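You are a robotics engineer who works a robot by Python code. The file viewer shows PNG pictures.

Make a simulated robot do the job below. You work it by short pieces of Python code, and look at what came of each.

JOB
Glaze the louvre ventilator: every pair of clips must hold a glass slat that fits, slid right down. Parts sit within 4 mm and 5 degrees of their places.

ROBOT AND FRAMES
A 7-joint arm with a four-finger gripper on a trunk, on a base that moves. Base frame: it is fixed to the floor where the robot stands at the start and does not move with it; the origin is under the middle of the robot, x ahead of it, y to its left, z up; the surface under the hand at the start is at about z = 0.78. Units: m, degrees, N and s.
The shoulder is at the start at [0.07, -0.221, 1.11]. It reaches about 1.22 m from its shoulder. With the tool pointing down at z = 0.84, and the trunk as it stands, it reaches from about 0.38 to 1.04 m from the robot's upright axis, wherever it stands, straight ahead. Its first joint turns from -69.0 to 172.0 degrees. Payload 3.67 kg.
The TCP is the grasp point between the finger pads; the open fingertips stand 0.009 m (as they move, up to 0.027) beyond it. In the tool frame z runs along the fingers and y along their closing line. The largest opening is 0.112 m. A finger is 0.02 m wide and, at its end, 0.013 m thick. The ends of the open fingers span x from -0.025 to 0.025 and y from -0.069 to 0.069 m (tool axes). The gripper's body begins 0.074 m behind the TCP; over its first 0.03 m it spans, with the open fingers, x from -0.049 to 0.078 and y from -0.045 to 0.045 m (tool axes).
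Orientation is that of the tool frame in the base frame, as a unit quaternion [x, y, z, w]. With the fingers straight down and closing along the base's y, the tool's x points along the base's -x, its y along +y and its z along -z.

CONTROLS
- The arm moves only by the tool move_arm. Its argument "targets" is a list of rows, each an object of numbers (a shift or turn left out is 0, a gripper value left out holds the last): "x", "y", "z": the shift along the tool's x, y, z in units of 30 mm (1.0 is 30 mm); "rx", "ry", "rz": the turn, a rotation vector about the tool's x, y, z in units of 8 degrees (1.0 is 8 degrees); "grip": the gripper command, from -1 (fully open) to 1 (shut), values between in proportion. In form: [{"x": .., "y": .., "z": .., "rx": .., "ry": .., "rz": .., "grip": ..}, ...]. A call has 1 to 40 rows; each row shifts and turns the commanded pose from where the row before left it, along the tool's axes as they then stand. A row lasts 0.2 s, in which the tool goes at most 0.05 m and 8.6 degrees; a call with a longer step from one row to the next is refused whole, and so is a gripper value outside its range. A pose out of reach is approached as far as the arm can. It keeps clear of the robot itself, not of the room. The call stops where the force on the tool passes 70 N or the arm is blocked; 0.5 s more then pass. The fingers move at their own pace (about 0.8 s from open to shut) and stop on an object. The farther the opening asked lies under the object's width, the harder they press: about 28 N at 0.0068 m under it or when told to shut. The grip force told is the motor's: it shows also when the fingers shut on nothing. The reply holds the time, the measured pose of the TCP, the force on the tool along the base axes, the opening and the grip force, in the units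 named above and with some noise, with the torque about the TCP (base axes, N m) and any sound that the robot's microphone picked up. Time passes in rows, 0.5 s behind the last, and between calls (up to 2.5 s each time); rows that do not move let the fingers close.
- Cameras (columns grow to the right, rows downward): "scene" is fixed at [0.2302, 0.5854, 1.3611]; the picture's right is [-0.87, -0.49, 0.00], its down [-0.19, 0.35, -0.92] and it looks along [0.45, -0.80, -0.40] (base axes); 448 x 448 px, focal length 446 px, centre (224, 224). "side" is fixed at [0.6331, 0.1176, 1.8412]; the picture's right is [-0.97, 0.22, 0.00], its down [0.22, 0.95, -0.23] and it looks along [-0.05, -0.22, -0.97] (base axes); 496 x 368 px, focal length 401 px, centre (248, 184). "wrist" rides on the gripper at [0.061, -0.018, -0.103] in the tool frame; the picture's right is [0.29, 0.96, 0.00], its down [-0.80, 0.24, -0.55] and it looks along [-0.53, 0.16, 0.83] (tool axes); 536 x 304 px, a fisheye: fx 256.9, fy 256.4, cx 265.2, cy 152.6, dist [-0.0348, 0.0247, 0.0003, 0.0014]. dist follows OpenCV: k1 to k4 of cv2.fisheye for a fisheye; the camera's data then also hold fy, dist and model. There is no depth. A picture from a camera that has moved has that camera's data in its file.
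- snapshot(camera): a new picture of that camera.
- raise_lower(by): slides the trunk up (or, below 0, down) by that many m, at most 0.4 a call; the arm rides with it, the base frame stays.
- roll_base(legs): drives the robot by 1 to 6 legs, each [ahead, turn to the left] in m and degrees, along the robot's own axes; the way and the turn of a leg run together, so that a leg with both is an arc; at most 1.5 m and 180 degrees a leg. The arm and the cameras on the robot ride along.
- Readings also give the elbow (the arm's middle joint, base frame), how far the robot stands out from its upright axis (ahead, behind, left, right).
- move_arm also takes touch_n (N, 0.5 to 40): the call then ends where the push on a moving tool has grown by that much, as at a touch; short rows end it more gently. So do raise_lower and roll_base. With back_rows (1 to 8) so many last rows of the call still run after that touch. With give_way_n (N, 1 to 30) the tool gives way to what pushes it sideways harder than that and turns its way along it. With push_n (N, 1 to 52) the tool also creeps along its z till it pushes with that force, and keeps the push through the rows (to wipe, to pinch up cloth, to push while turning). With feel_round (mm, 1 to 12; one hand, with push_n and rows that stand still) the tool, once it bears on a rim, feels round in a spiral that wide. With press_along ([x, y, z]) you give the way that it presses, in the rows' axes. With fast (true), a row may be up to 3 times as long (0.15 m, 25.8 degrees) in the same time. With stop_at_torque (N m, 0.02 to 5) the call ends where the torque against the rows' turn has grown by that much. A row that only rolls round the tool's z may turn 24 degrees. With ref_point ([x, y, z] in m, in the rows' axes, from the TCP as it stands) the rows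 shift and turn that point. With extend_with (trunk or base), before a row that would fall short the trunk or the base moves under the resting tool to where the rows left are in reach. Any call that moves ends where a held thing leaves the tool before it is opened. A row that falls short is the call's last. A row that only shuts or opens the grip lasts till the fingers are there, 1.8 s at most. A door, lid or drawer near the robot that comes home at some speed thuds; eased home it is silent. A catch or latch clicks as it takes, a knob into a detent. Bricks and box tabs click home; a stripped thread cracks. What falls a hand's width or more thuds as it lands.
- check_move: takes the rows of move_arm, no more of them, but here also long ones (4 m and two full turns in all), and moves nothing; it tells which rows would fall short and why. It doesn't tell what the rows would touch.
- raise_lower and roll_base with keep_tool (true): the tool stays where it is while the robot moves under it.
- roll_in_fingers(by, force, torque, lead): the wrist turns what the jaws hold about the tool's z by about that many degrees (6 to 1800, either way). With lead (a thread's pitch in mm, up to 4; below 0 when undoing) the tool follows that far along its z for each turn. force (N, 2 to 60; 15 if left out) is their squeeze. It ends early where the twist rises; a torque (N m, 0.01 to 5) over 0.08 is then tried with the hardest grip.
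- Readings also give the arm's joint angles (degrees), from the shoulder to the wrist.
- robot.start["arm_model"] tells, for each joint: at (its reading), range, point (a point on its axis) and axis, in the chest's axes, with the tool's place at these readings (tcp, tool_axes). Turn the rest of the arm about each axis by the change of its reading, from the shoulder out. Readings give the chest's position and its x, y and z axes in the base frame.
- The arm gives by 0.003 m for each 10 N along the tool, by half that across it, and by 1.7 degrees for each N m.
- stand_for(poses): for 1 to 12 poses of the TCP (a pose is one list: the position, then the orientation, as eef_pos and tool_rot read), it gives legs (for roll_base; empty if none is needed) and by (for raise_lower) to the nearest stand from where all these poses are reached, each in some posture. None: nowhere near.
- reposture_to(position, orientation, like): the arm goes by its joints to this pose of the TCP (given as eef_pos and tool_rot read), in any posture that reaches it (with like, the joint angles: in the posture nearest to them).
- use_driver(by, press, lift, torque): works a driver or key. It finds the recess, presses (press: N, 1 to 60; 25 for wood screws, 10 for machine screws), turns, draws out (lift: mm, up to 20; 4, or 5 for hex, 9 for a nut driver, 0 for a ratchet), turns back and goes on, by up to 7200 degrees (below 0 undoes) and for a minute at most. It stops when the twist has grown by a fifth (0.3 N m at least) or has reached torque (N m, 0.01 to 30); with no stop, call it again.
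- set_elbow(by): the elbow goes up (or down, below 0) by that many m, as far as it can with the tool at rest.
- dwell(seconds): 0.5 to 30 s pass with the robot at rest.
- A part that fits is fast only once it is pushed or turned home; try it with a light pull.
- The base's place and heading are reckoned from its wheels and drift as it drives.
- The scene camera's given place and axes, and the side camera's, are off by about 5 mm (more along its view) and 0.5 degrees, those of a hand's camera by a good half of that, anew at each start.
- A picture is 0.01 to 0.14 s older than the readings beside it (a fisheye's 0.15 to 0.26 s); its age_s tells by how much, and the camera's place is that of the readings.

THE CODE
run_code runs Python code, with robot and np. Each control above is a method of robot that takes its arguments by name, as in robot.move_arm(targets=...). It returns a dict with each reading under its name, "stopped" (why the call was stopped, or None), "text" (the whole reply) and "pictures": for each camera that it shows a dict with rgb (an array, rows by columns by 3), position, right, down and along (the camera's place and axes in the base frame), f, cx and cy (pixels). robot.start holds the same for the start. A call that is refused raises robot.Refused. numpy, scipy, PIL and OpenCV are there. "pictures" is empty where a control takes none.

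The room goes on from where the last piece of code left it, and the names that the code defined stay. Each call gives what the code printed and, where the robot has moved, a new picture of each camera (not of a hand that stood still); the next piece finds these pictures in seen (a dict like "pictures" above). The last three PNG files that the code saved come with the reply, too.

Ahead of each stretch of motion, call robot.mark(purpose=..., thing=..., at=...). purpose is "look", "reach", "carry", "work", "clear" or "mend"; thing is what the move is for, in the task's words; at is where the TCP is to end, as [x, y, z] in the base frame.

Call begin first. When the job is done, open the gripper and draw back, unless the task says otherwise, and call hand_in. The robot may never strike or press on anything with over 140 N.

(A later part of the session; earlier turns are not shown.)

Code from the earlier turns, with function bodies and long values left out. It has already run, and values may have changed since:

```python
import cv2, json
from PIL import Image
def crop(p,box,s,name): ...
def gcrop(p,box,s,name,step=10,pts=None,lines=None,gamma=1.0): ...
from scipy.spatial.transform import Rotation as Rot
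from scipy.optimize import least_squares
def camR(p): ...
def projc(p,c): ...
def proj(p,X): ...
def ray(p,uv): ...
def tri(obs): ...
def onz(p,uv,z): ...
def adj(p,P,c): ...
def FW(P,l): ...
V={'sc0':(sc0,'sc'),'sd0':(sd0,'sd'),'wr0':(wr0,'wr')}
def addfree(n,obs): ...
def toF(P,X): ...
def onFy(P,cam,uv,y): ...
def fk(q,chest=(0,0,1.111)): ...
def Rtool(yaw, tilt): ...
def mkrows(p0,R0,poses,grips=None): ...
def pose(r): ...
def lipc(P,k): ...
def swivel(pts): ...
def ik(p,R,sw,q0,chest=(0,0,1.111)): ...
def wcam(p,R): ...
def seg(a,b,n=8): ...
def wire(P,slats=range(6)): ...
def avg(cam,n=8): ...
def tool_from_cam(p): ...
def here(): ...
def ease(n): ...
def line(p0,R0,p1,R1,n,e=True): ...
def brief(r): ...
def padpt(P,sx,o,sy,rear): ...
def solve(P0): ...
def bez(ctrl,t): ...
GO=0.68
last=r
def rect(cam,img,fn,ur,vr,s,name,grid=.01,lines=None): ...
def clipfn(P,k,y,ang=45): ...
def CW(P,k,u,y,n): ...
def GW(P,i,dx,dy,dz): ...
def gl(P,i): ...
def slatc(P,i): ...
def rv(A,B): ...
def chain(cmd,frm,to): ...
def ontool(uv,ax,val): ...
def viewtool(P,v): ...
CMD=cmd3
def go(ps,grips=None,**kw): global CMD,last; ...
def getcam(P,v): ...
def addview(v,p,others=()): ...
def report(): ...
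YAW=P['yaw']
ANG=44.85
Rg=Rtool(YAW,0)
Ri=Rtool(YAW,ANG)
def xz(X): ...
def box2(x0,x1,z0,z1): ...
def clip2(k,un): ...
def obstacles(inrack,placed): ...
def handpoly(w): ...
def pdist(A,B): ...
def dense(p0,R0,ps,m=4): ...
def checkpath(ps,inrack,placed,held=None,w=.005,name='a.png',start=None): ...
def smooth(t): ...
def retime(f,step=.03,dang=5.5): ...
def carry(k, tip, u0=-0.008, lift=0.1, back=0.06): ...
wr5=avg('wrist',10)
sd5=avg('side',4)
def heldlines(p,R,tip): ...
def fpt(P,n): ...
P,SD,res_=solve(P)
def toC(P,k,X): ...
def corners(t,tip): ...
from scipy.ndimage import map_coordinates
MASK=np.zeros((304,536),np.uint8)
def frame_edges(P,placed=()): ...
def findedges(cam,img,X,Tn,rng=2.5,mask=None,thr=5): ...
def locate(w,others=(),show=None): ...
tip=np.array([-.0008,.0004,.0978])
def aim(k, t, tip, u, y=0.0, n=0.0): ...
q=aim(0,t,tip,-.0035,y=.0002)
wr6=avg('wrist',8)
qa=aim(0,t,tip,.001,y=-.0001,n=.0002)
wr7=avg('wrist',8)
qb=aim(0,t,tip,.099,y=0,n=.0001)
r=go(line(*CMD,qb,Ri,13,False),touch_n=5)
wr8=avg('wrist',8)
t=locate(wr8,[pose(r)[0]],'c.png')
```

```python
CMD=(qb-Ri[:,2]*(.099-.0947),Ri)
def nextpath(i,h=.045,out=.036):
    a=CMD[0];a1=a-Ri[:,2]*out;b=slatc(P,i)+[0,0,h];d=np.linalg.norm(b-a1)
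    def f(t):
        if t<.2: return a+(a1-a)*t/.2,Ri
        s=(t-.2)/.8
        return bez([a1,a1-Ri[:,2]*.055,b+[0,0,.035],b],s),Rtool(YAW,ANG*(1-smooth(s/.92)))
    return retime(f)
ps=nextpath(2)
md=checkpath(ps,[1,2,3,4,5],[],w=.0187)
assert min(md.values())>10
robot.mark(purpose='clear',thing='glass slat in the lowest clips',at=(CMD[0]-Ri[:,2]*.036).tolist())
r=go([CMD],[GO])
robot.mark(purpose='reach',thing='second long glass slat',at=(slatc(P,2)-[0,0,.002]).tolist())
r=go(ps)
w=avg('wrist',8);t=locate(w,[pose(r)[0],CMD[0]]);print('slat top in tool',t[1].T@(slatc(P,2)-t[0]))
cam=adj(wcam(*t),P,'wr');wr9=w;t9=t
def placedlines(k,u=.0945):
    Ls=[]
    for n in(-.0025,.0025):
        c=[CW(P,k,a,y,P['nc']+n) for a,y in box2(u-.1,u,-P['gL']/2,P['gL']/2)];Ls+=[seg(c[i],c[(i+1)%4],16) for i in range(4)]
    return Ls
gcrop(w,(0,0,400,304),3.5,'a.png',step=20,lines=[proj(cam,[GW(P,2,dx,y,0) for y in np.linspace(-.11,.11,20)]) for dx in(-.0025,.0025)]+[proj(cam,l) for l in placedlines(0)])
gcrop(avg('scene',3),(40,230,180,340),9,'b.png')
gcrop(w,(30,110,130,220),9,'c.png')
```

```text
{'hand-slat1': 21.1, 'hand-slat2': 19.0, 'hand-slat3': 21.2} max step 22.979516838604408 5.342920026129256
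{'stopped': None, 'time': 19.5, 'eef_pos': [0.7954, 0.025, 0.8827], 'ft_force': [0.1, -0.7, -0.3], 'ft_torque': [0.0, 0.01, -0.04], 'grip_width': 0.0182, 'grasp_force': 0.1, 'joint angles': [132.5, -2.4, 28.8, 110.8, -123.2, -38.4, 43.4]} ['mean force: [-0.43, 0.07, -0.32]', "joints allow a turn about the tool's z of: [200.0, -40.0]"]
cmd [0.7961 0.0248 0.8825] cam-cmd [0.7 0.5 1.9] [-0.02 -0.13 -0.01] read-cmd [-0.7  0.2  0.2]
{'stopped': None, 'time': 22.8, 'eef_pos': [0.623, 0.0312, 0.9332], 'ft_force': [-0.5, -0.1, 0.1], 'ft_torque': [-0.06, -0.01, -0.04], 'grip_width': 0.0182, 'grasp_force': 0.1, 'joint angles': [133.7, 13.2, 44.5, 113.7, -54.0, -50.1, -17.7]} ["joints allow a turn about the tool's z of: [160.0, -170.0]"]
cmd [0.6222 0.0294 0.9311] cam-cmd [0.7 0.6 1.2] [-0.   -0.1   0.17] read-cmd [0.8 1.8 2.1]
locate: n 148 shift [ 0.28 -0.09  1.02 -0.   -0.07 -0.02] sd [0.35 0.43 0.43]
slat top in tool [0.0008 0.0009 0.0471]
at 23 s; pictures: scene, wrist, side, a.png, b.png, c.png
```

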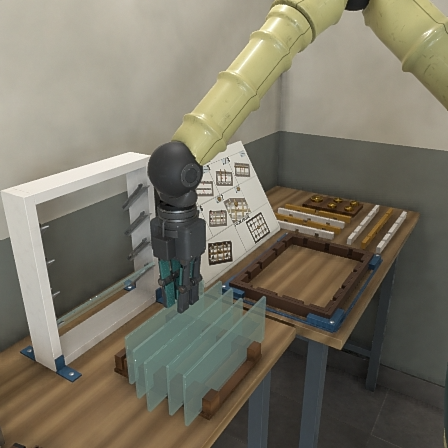

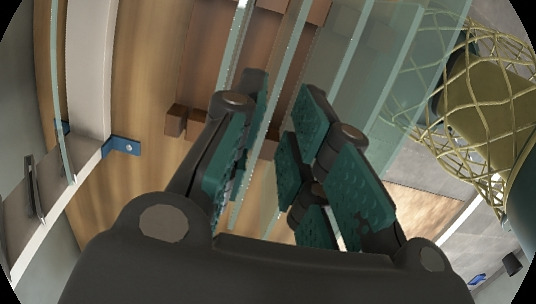

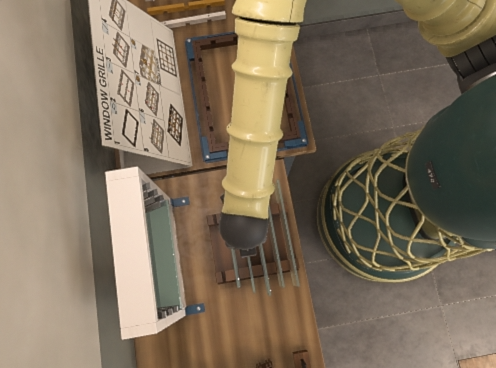

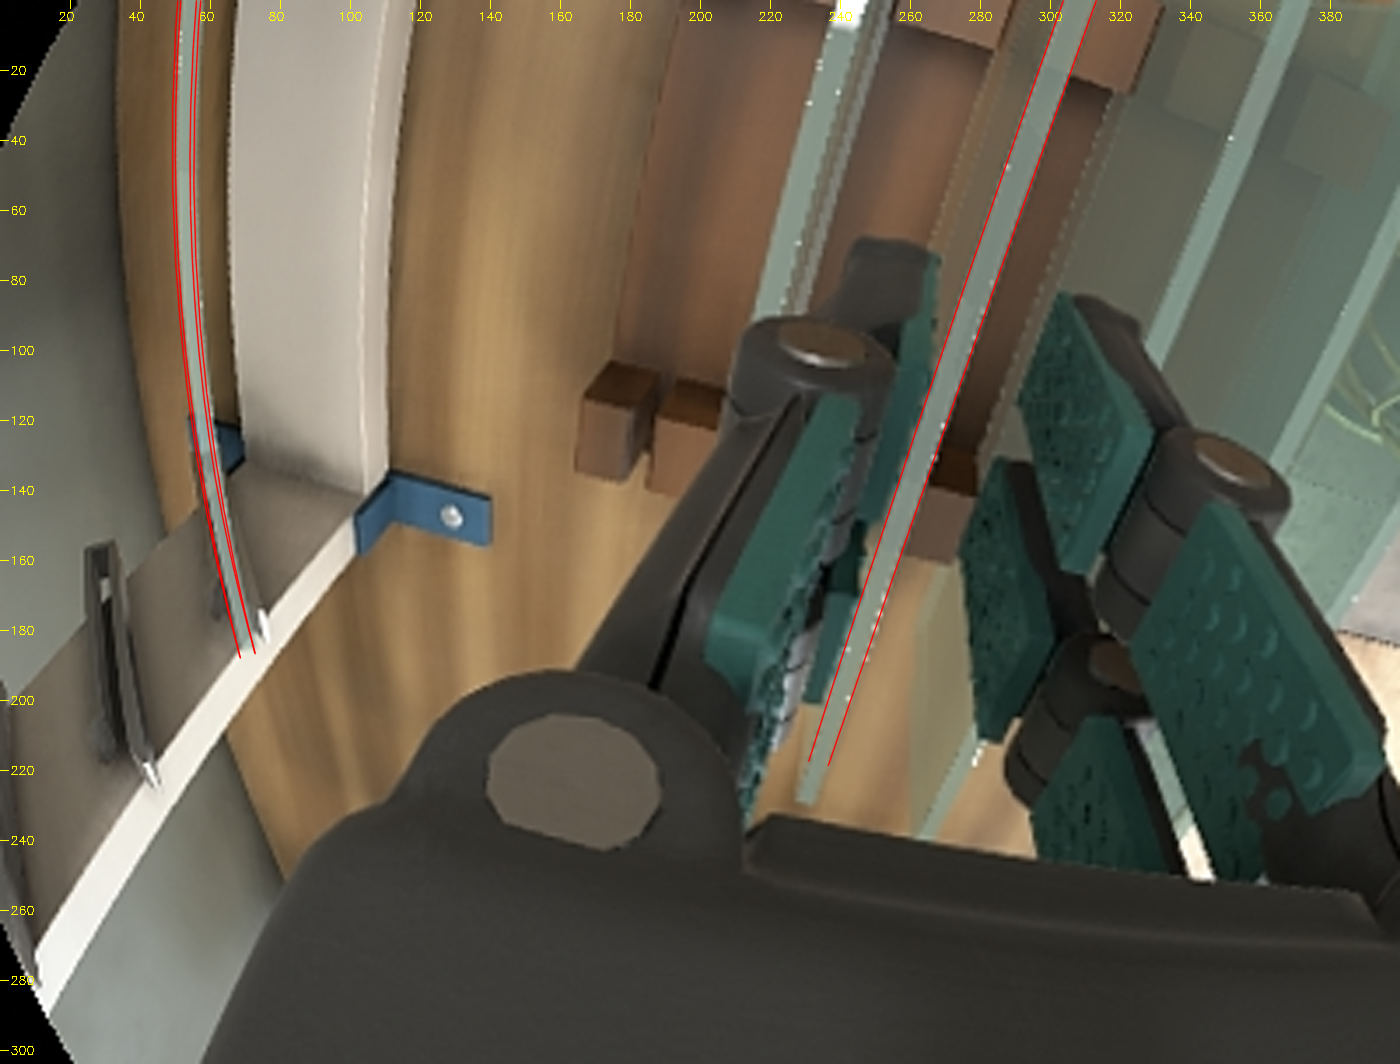

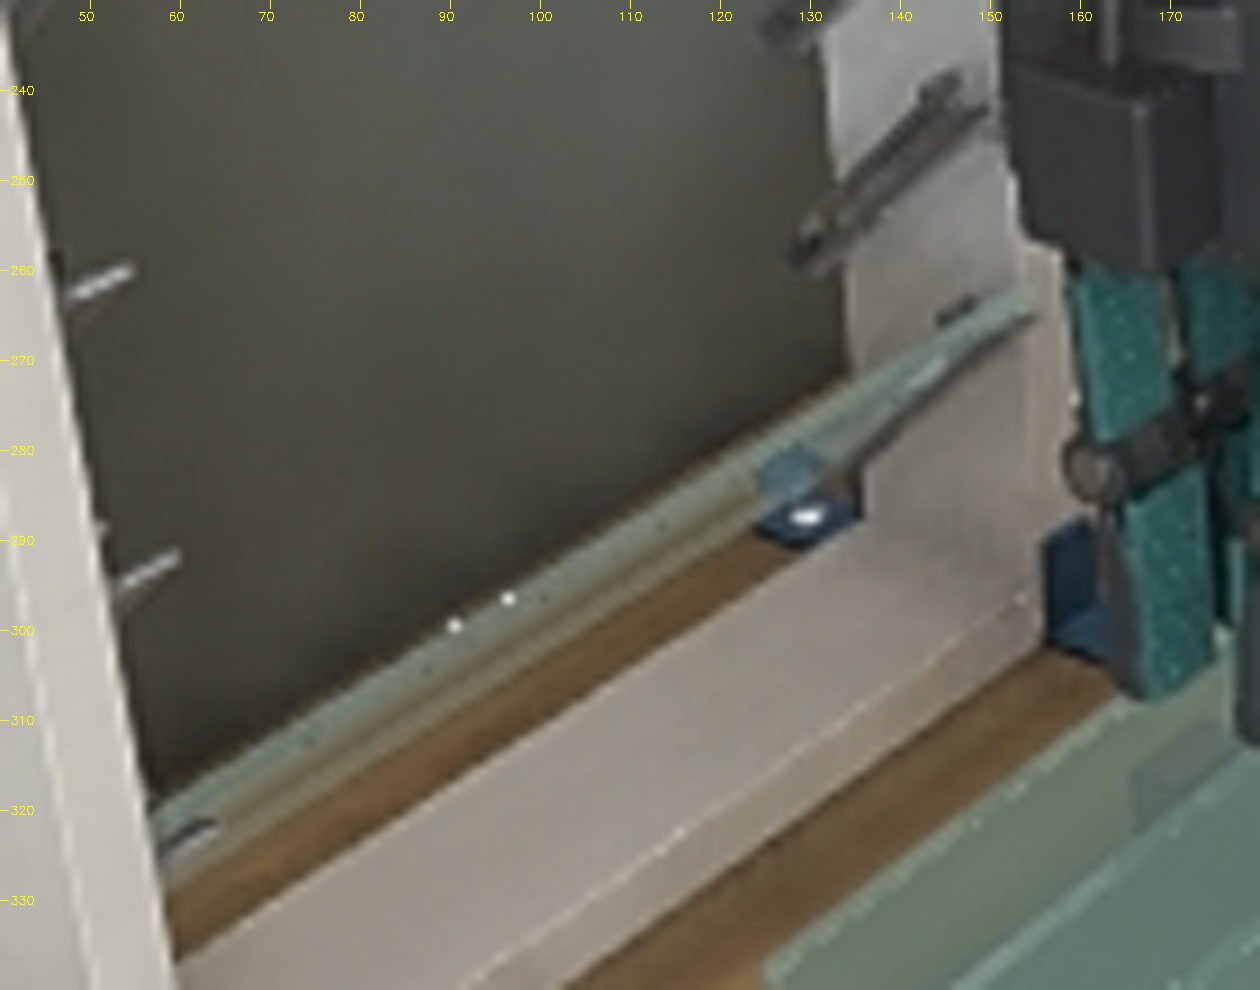

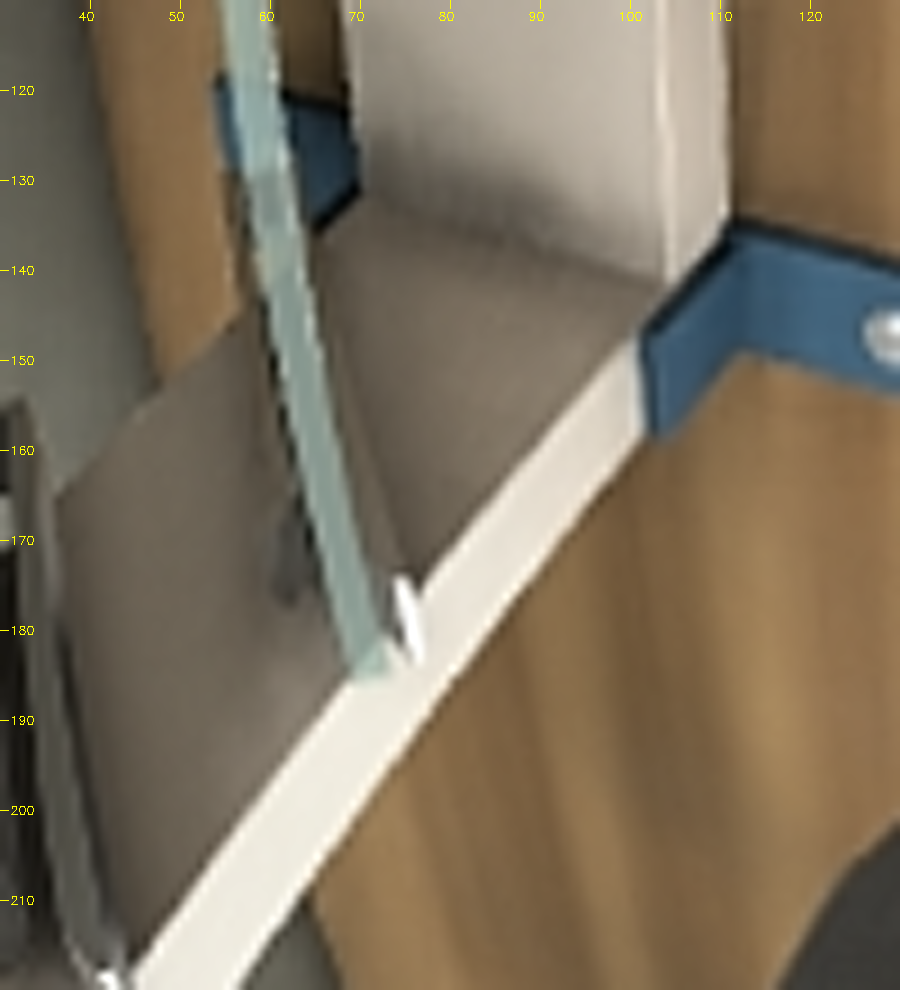

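```python
gcrop(wr9,(215,205,265,245),20,'a.png',pts=[proj(cam,fpt(P,'g2lt'))[0]])
# the commanded pose was re-estimated after the touch: take out the bias seen since
CMD=(CMD[0]+np.array([.0004,.0006,.0012]),CMD[1])
g=slatc(P,2)-[0,0,.002]
r=go(line(*CMD,g,Rg,4)+[(g,Rg)],[None]*4+[1.0])
w=avg('wrist',8);t=locate(w,[pose(r)[0],CMD[0]],'b.png');tip=t[1].T@(slatc(P,2)-[0,0,.1]-t[0]);print('tip',tip,'top',t[1].T@(slatc(P,2)-t[0]))
def carry(k,tip,u0=-.008,straight=.09,lift=.15,back=.04,dy=0,dn=0):
    a=CMD[0]+CMD[1]@tip;b=CW(P,k,u0,dy,P['nc']+dn);up=np.array([0,0,1.]);a1=a+up*straight
    def f(t):
        if t<.3: return a+up*straight*t/.3-Rg@tip,Rg
        s=(t-.3)/.7;R=Rtool(YAW,ANG*smooth(s/.95))
        return bez([a1,a+up*lift,b-Ri[:,2]*back,b],s)-R@tip,R
    return retime(f)
tip[1]=.0004
ps=carry(1,tip,straight=.095,lift=.175,back=.04);checkpath(ps,[1,3,4,5],[0],held=-.002,name='c.png');print(len(ps),robot.check_move(targets=mkrows(*CMD,ps+[(ps[-1][0]+Ri[:,2]*.105,Ri)]))['text'])
```

```text
{'stopped': None, 'time': 24.4, 'eef_pos': [0.6223, 0.0306, 0.8855], 'ft_force': [0.5, -0.7, 0.7], 'ft_torque': [0.09, -0.01, 0.01], 'grip_width': 0.0052, 'grasp_force': 26.7, 'joint angles': [130.8, 11.3, 42.1, 114.1, -57.2, -45.9, -15.3]} ["joints allow a turn about the tool's z of: [150.0, -170.0]"]
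cmd [0.6222 0.0294 0.8841] cam-cmd [-1.1  2.1  0.5] [-0.03 -0.08  0.15] read-cmd [0.1 1.2 1.4]
locate: n 112 shift [-0.97  0.12 -0.44  0.    0.03  0.01] sd [0.38 0.46 0.45]
tip [ 0.0011 -0.0013  0.0982] top [ 0.0011 -0.0014 -0.0018]
{'hand-slat1': 15.4, 'hand-slat3': 15.5, 'glass-slat1': 27.8, 'glass-slat3': 29.1, 'glass-clip1': 8.2} max step 26.791013200387003 5.417843346914781
17 every row is in reach
at 24 s; pictures: scene, wrist, side, a.png, b.png, c.png
```

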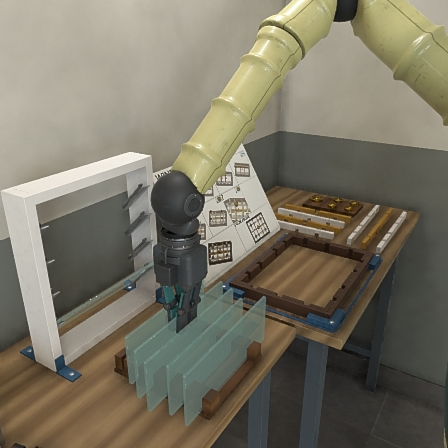

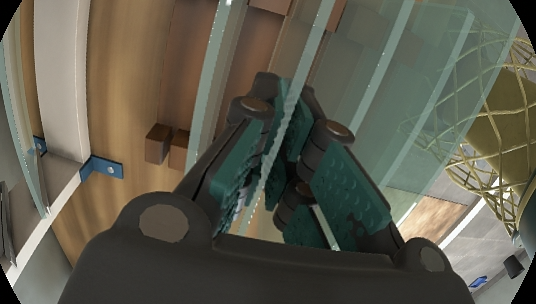

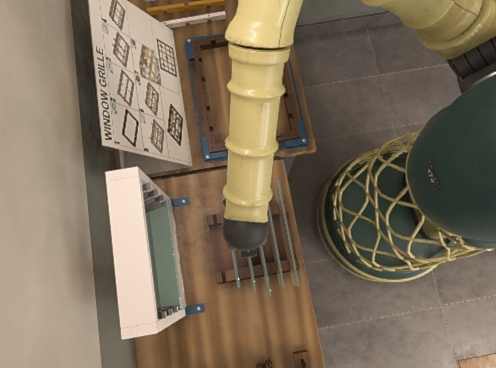

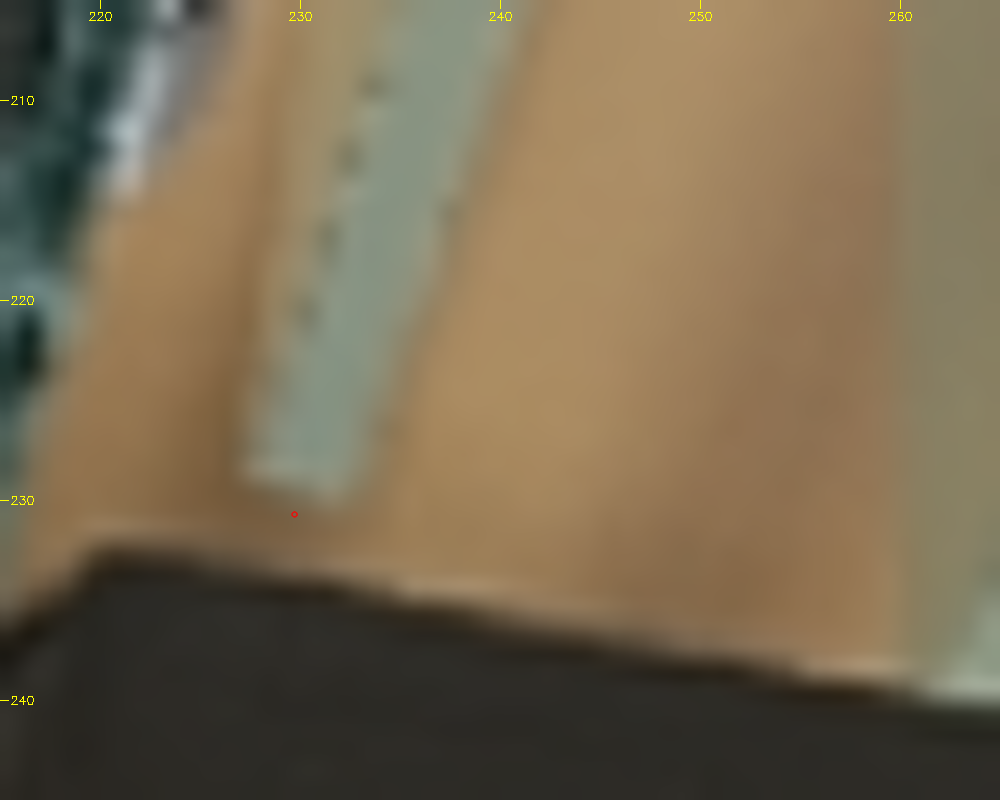

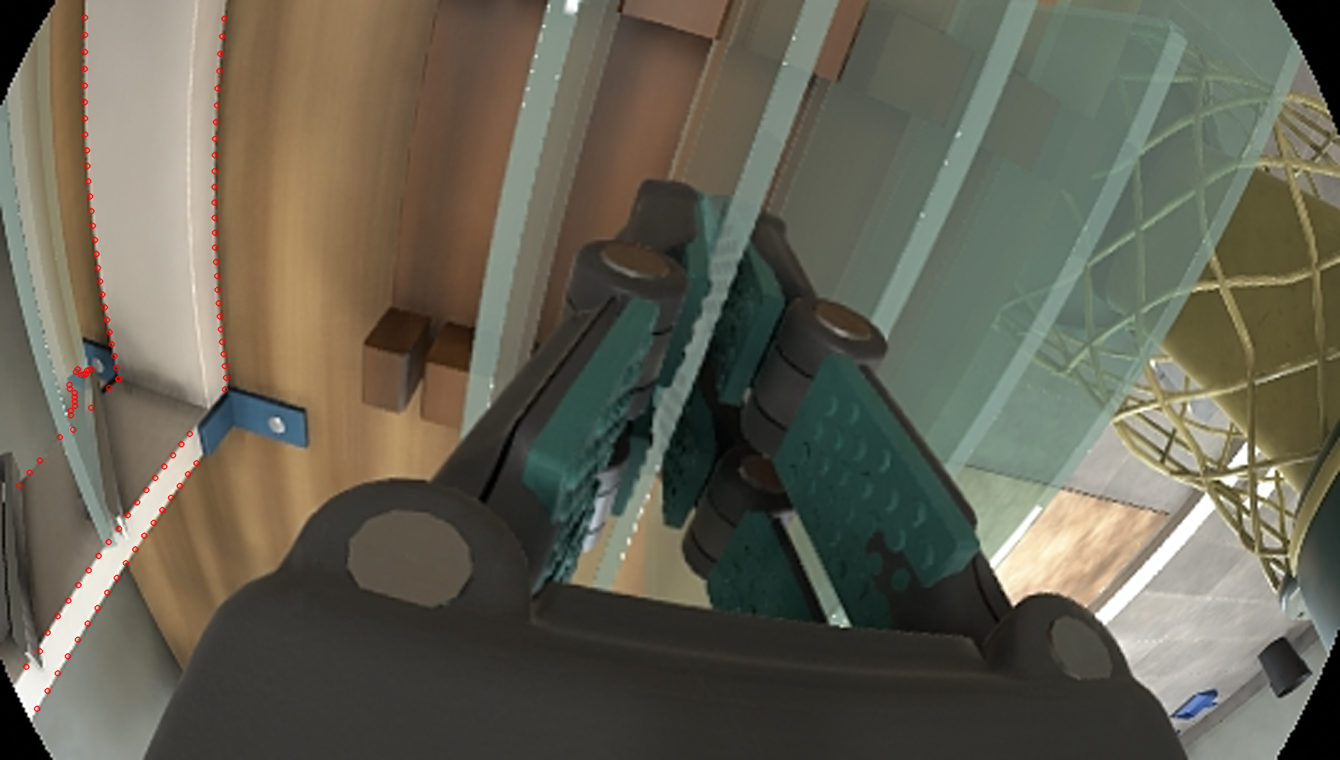

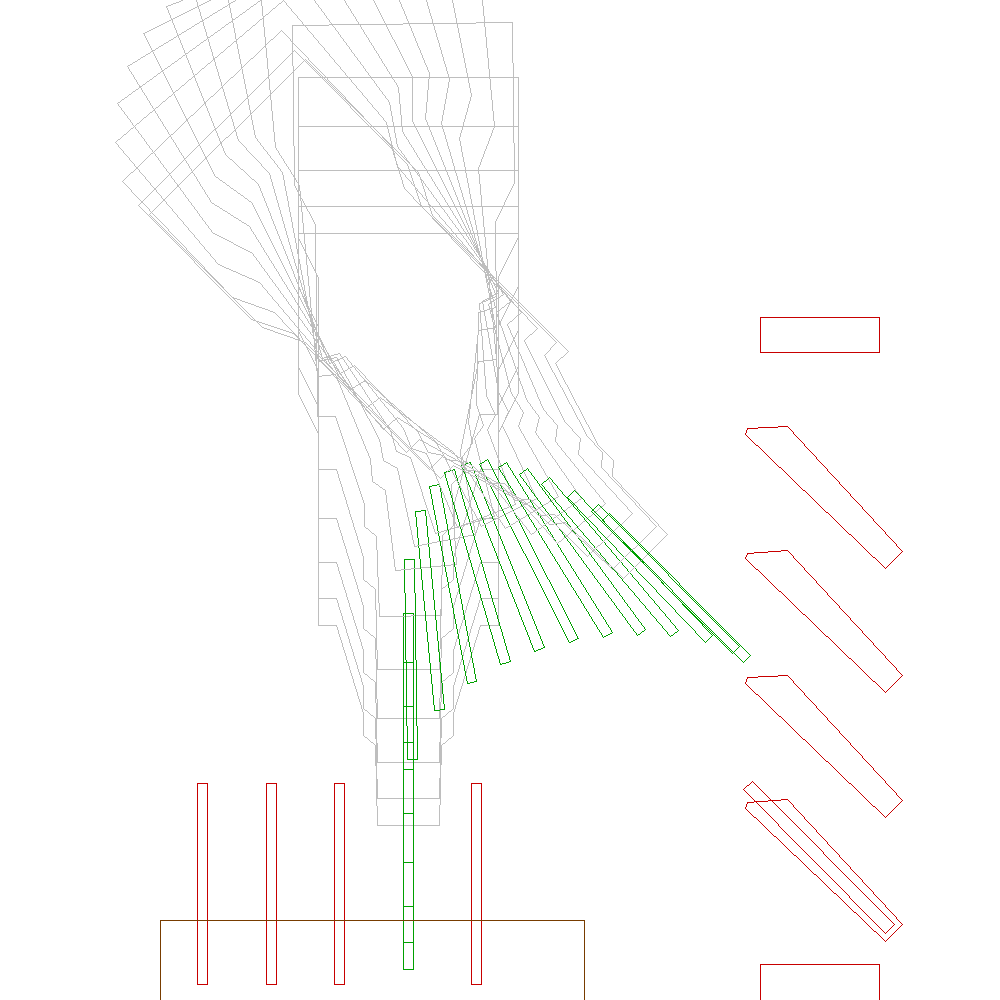

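```python
ps=carry(1,tip,u0=-.008,straight=.095,lift=.165,back=.04,dy=-.0015,dn=.001)
robot.mark(purpose='carry',thing='glass slat into the second pair of clips',at=(CW(P,1,.0945,0,P['nc'])-Ri@tip).tolist())
r=go(ps)
def endcheck(sd,t,tip):
    # offsets of the slat's two ends in the side camera against the model, mm toward +y
    cam=getcam(P,'sd0');o=[]
    for s in(-1,1):
        X=np.array([tip+[s*P['gL']/2,0,z] for z in np.linspace(-.09,-.012,16)])@t[1].T+t[0];Tn=np.tile(t[1][:,2],(16,1))
        ok,uv,nn=findedges(cam,sd['f32'],X,Tn,2.0,None,3)
        d=((uv-proj(cam,X))*nn).sum(1)/((proj(cam,X-t[1][:,0]*.001)-proj(cam,X))*nn).sum(1);o.append(np.median(d[ok]));print('LR'[s>0],np.where(ok,d,np.nan).round(1))
    return np.round(o,2)
print('first slat',endcheck(sd5,viewtool(P,'wr5'),np.array([-.0008,.0004,.0978])))
def inspect(k,tip):
    w=avg('wrist',8);sd=avg('side',4);sc=avg('scene',4);t=locate(w,[pose(last)[0]],'c.png')
    print('corners u,y,n\n',(toC(P,k,corners(t,tip))*1e3).round(1));print('ends',endcheck(sd,t,tip))
    Ls=heldlines(*t,tip);cs=getcam(P,'sd0');cc=getcam(P,'sc0');ims=[]
    for s in(1,-1):
        x,y=proj(cs,t[0]+t[1]@(tip+[s*.129,0,-.04]))[0].astype(int)
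        gcrop(sd,(x-27,y-14,x+27,y+14),20,'b.png',lines=[proj(cs,l) for l in Ls]);ims.append(np.array(Image.open('b.png')))
    Image.fromarray(np.vstack(ims)).save('b.png')
    x,y=proj(cc,t[0]+t[1]@(tip+[-.129,0,0]))[0].astype(int)
    gcrop(sc,(x-15,y-55,x+85,y+15),12,'a.png',lines=[proj(cc,l) for l in Ls])
    return t
t=inspect(1,tip)
```

```text
{'stopped': None, 'time': 28.1, 'eef_pos': [0.7235, 0.03, 1.0176], 'ft_force': [-0.1, 0.4, -2.6], 'ft_torque': [0.03, 0.15, 0.0], 'grip_width': 0.0052, 'grasp_force': 27.6, 'joint angles': [151.4, -4.0, 30.5, 119.7, -106.7, -31.7, 35.3]} ["joints allow a turn about the tool's z of: [190.0, -50.0]"]
cmd [0.7235 0.0302 1.0189] cam-cmd [ 0.9 -0.1 -0.2] [-0.09  0.16  0.18] read-cmd [ 0.  -0.2 -1.3]
L [0.2 0.4 0.6 0.4 0.2 3.5 3.8 3.6 0.6 0.4 0.4 0.4 0.6 0.6 0.6 0.6]
R [-0.  -0.7 -0.5 -0.2 -0.5 -0.7 -0.5 -0.5 -0.5 -0.3 -0.   4.8  4.   3.6 -0.8 -0.5]
first slat [ 0.62 -0.49]
locate: n 20 shift [-0.79  0.41 -0.66 -0.03  0.01  0.03] sd [0.54 0.51 0.43]
corners u,y,n
 [[  -7.3  128.    -1. ]
 [  -7.1 -130.3    0. ]
 [-107.3  127.9   -1.1]
 [-107.1 -130.4   -0.1]]
L [-0.2 -0.   2.9  2.9  2.1 -0.4 -0.4 -0.4 -0.   0.2 -0.  -0.  -0.8 -0.8 -1.  -1. ]
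R [-2.1 -1.8 -1.8 -1.6 -1.4 -1.4 -1.9 -1.9 -1.9 -2.1 -2.1 -2.1 -2.4 -2.2 -2.4 -2.4]
ends [-0.1  -1.97]
at 28 s; pictures: scene, wrist, side, c.png, b.png, a.png
```

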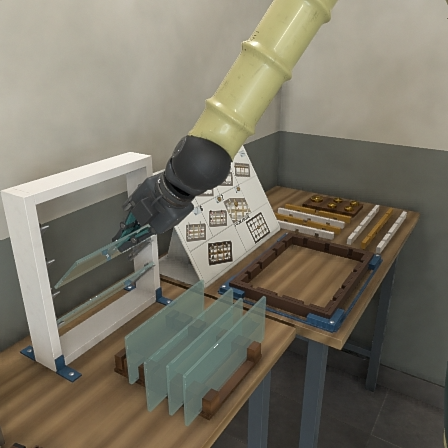

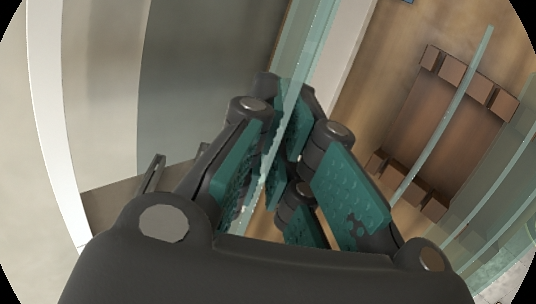

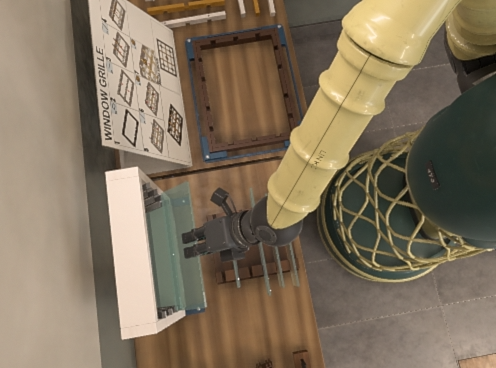

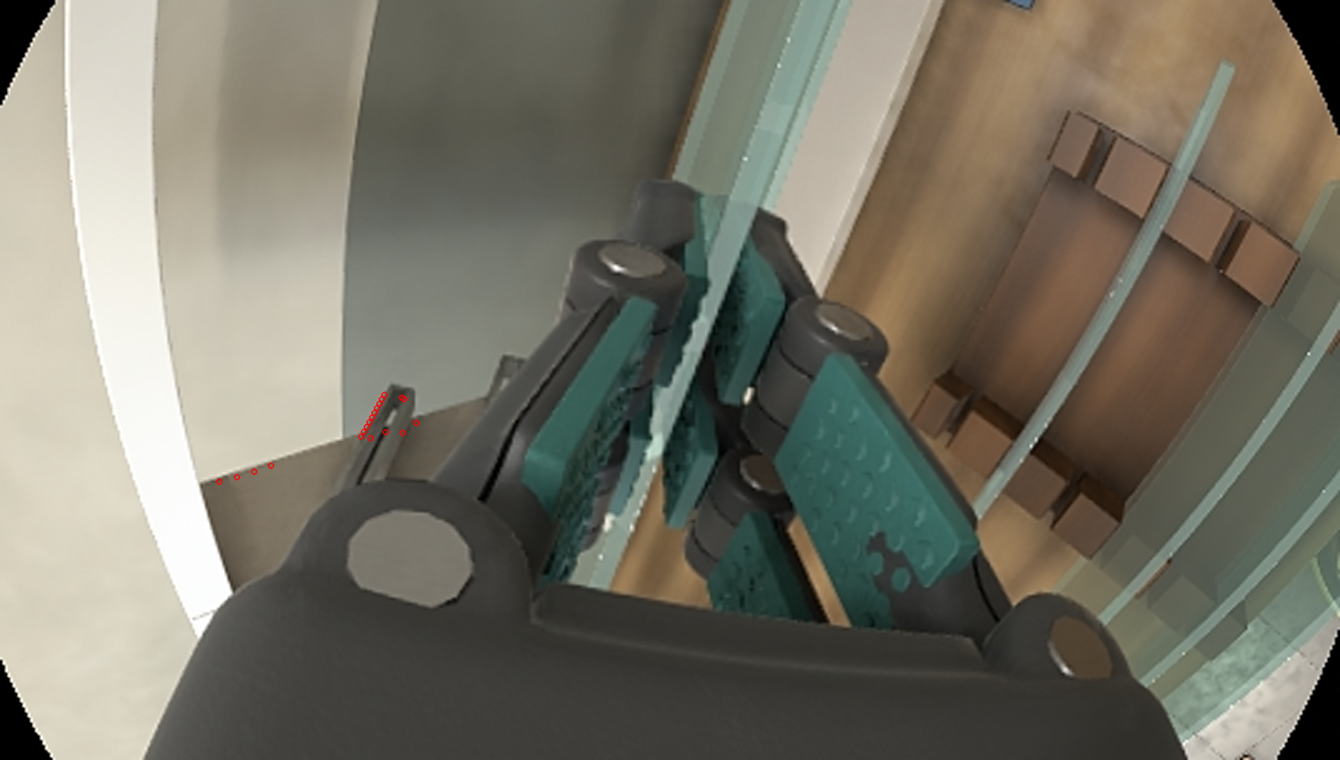

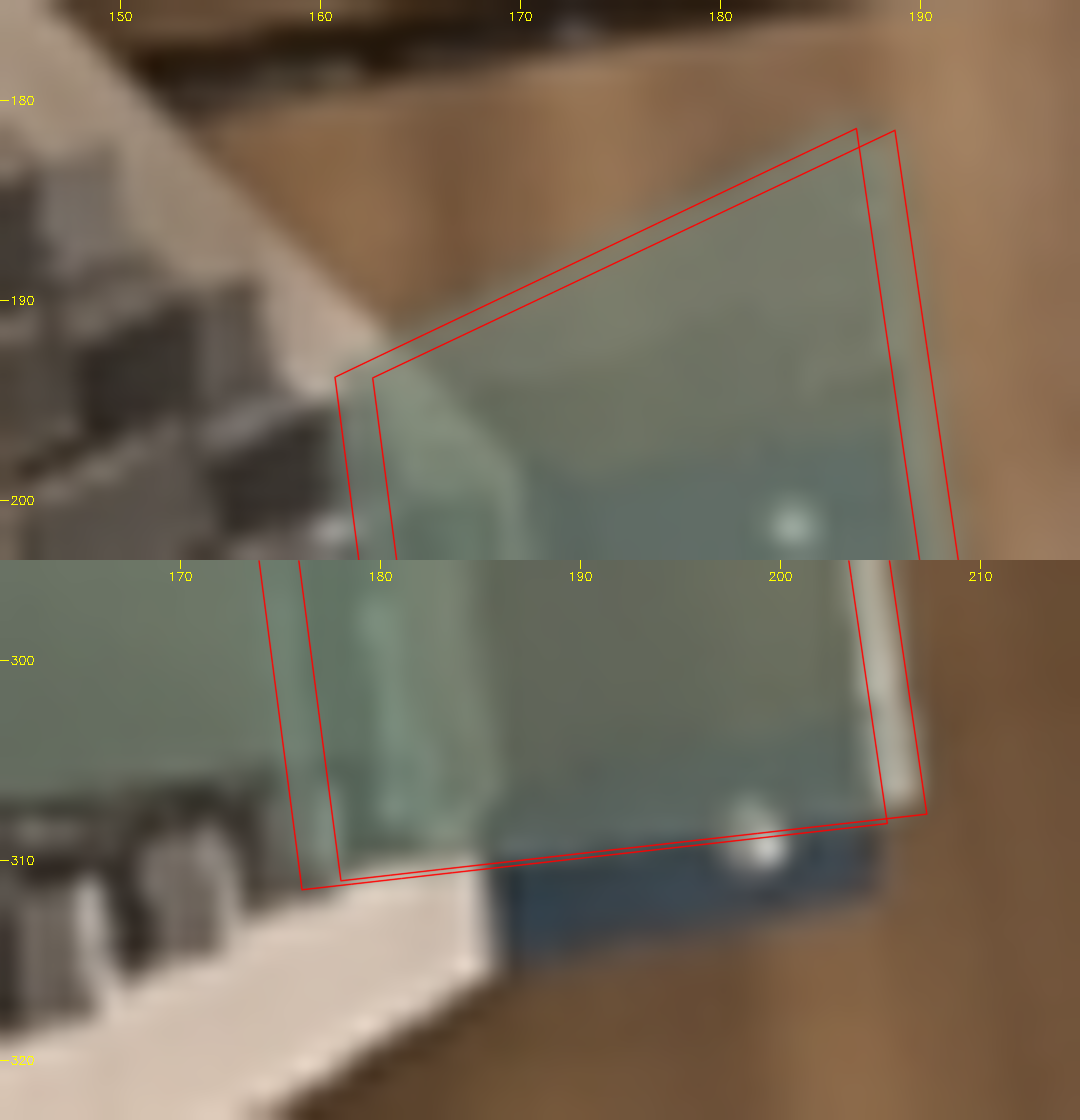

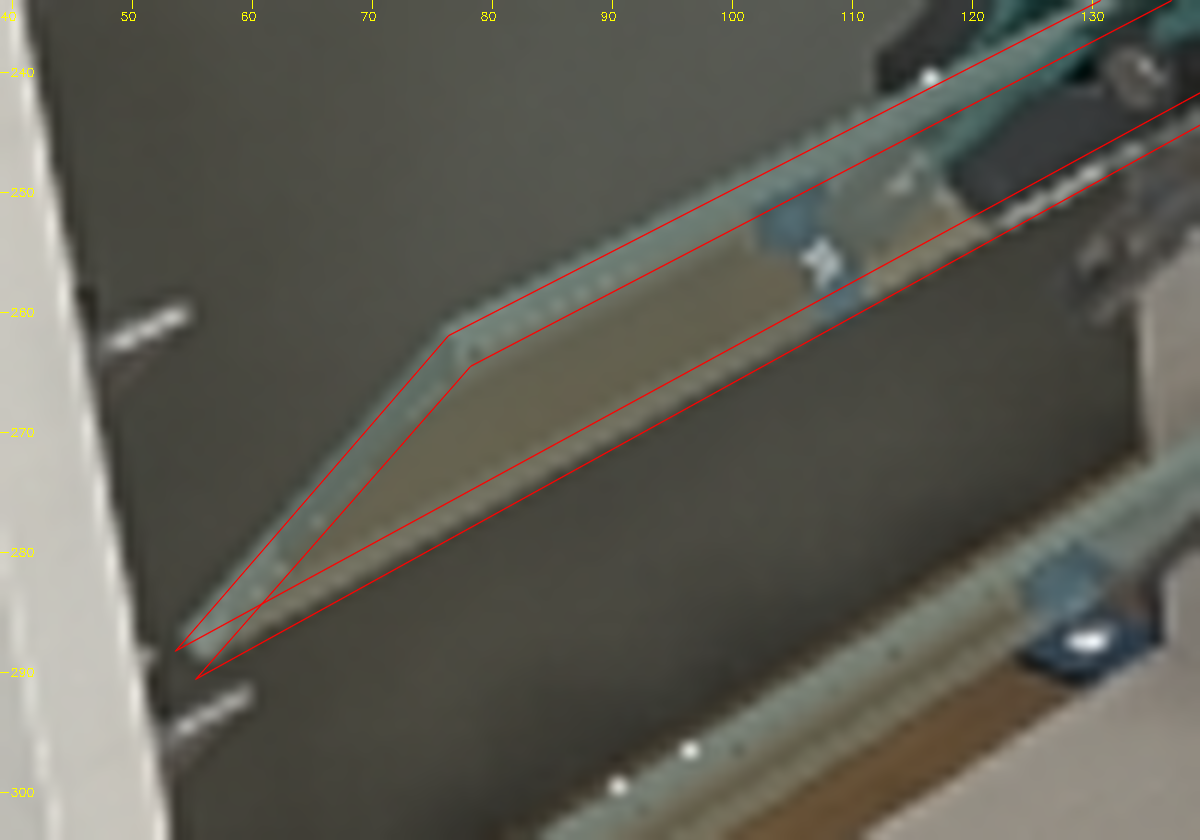

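```python
def locate(w,others=(),show=None,sp=1.2):
    t0=tool_from_cam(w);pm=np.mean([t0[0]]+list(others),0);X,Tn,ID=frame_edges(P);x=np.zeros(6)
    mk=lambda x:(pm+x[:3]*1e-3,Rot.from_rotvec(np.radians(x[3:])).as_matrix()@t0[1])
    for rng,sc in((7,6),(3,1.5),(1.5,1.5)):
        ok,uv,nn=findedges(adj(wcam(*mk(x)),P,'wr'),w['f32'],X,Tn,rng,MASK)
        wt=1/np.sqrt(np.maximum(np.bincount(ID[ok],minlength=ID.max()+1)[ID[ok]]/4,1))
        def res(x):
            e=((proj(adj(wcam(*mk(x)),P,'wr'),X[ok])-uv[ok])*nn[ok]).sum(1)/.4
            return np.r_[np.sign(e)*sc*np.sqrt(np.log1p((e/sc)**2))*wt,x[:3]/sp,x[3:]/.07]
        s=least_squares(res,x);x=s.x
    if show: gcrop(w,(0,0,536,304),2.5,show,step=0,pts=uv[ok])
    print('locate: n',ok.sum(),'shift',x.round(2),'sd',np.sqrt(np.diag(np.linalg.inv(s.jac.T@s.jac)))[:3].round(2),'cost',round(s.cost,1))
    return mk(x)
for i in range(3):
    s_=robot.snapshot(camera='wrist');p=s_['pictures']['wrist'];print(p['age_s'],tool_from_cam(p)[0],{k:v for k,v in s_.items() if k!='pictures'})
t=inspect(1,tip)
```

```text
0.222 [0.7244 0.0301 1.0187] {'stopped': None, 'text': 'taken', 'taken': ''}
0.222 [0.7244 0.0301 1.0187] {'stopped': None, 'text': 'taken', 'taken': ''}
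0.222 [0.7244 0.0301 1.0187] {'stopped': None, 'text': 'taken', 'taken': ''}
locate: n 84 shift [-4.73  0.96  2.64  0.11  0.03 -0.03] sd [0.43 0.46 0.19] cost 25.5
corners u,y,n
 [[ -12.6  128.4   -1.3]
 [ -12.1 -129.9   -0.8]
 [-112.6  128.2   -1.3]
 [-112.1 -130.1   -0.9]]
L [-1.3 -0.4 -0.4  2.5  2.5  1.9 -0.6 -0.8 -0.8 -0.4 -0.2 -0.4 -0.4 -1.2 -1.2 -1.4]
R [-0.7 -2.5 -2.5 -2.5 -2.3 -2.1 -2.1 -2.6 -2.6 -2.4 -2.6 -2.6 -2.9 -3.1 -2.9 -3.1]
ends [-0.4  -2.56]
at 28 s; pictures: c.png, b.png, a.png
```

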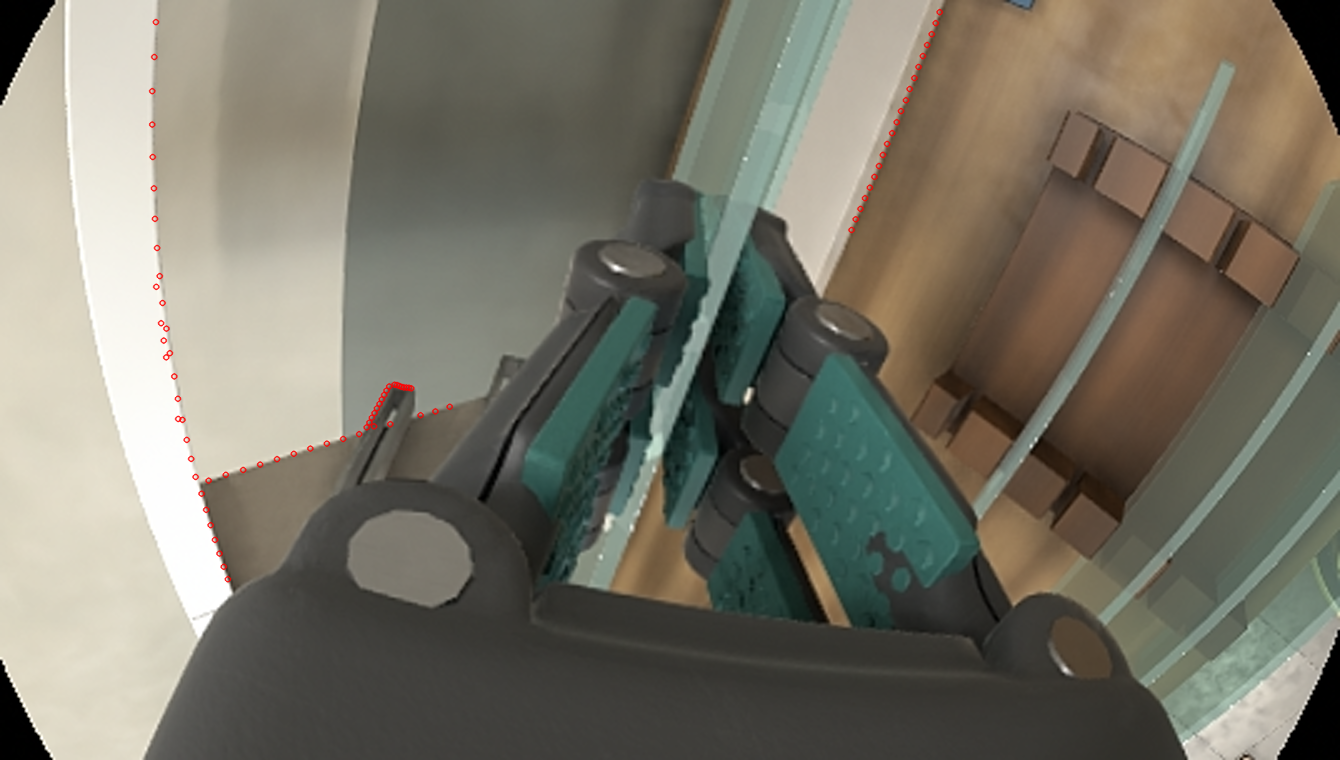

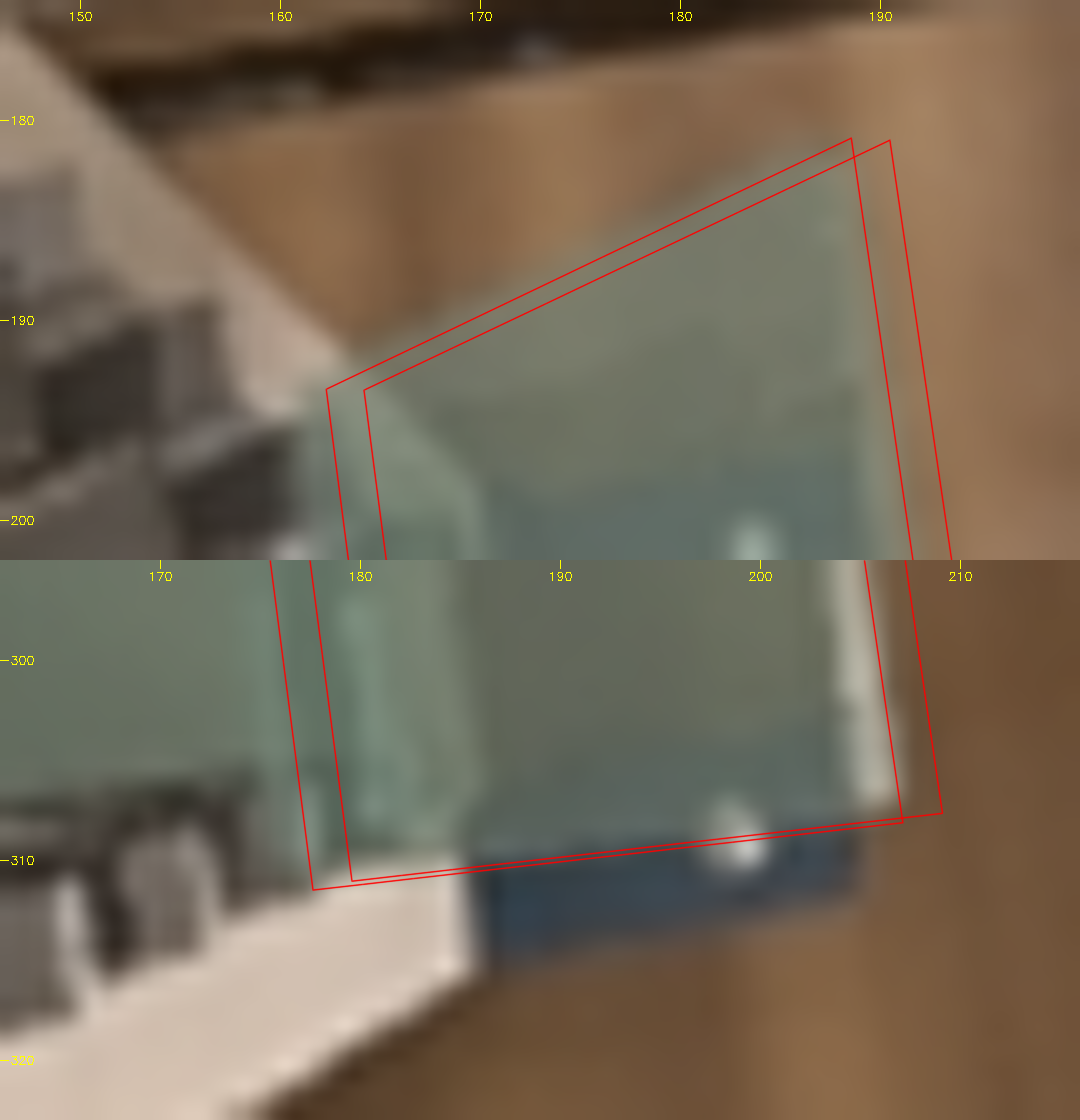

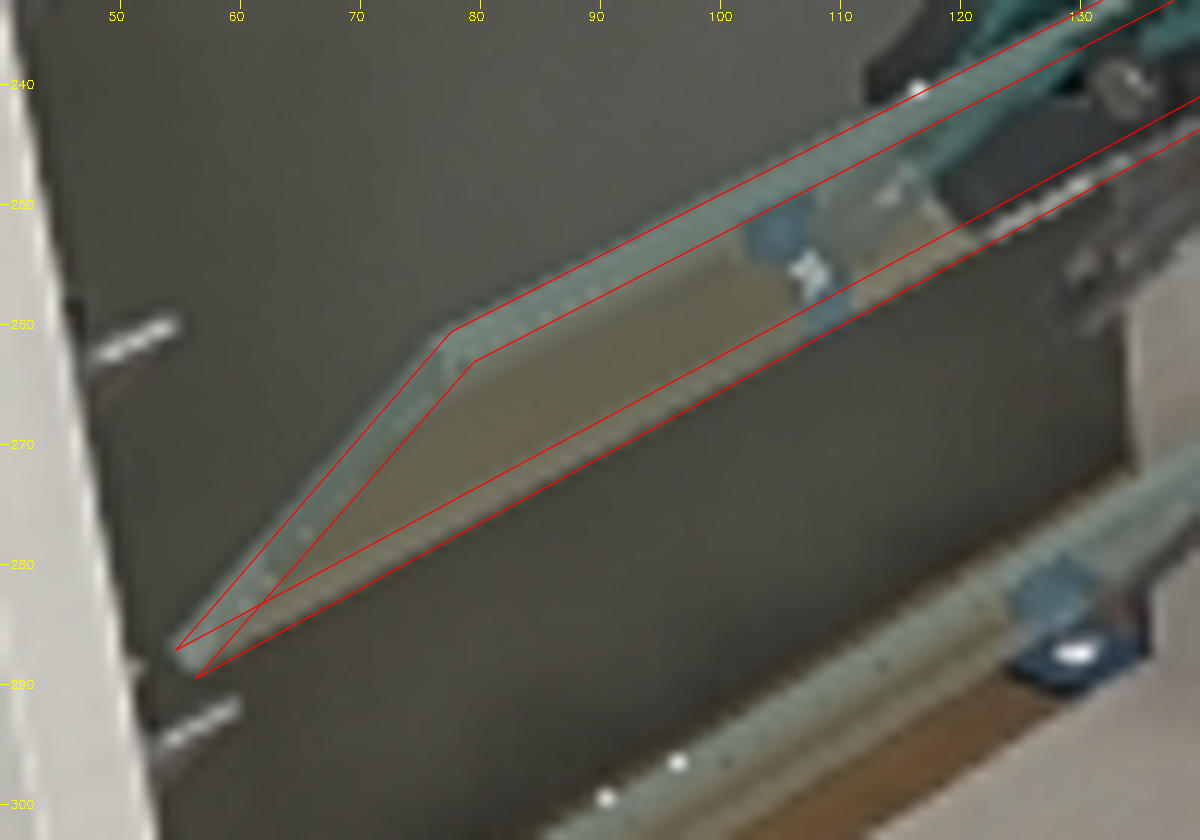

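```python
last=robot.dwell(seconds=0.5);brief(last);print(here()[0],CMD[0])
t=inspect(1,tip)
```

```text
{'stopped': None, 'time': 28.6, 'eef_pos': [0.7231, 0.0301, 1.0178], 'ft_force': [-0.3, -0.4, -3.4], 'ft_torque': [0.04, 0.1, -0.01], 'grip_width': 0.0052, 'grasp_force': 26.8, 'joint angles': [151.4, -4.0, 30.5, 119.7, -106.7, -31.8, 35.3]} ['mean force: [-0.31, -0.05, -2.99]']
[0.724  0.0302 1.0189] [0.7235 0.0302 1.0189]
locate: n 77 shift [-0.22  0.72  0.14  0.03  0.   -0.01] sd [0.37 0.44 0.15] cost 2.1
corners u,y,n
 [[  -7.9  128.4    0. ]
 [  -7.7 -129.9    0.7]
 [-107.9  128.3   -0.1]
 [-107.7 -130.     0.6]]
L [-0.6  1.1  2.3  2.3  0.2 -0.8 -0.8 -0.6 -0.4 -0.4 -0.4 -0.2 -1.2 -1.2 -1.6 -1.4]
R [-1.8 -1.6 -1.6 -1.8 -1.6 -1.6 -1.6 -1.9 -1.9 -1.9 -2.1 -1.9 -1.9 -2.2 -2.2 -1.2]
ends [-0.48 -1.86]
at 29 s; pictures: scene, wrist, side, c.png, b.png, a.png
```

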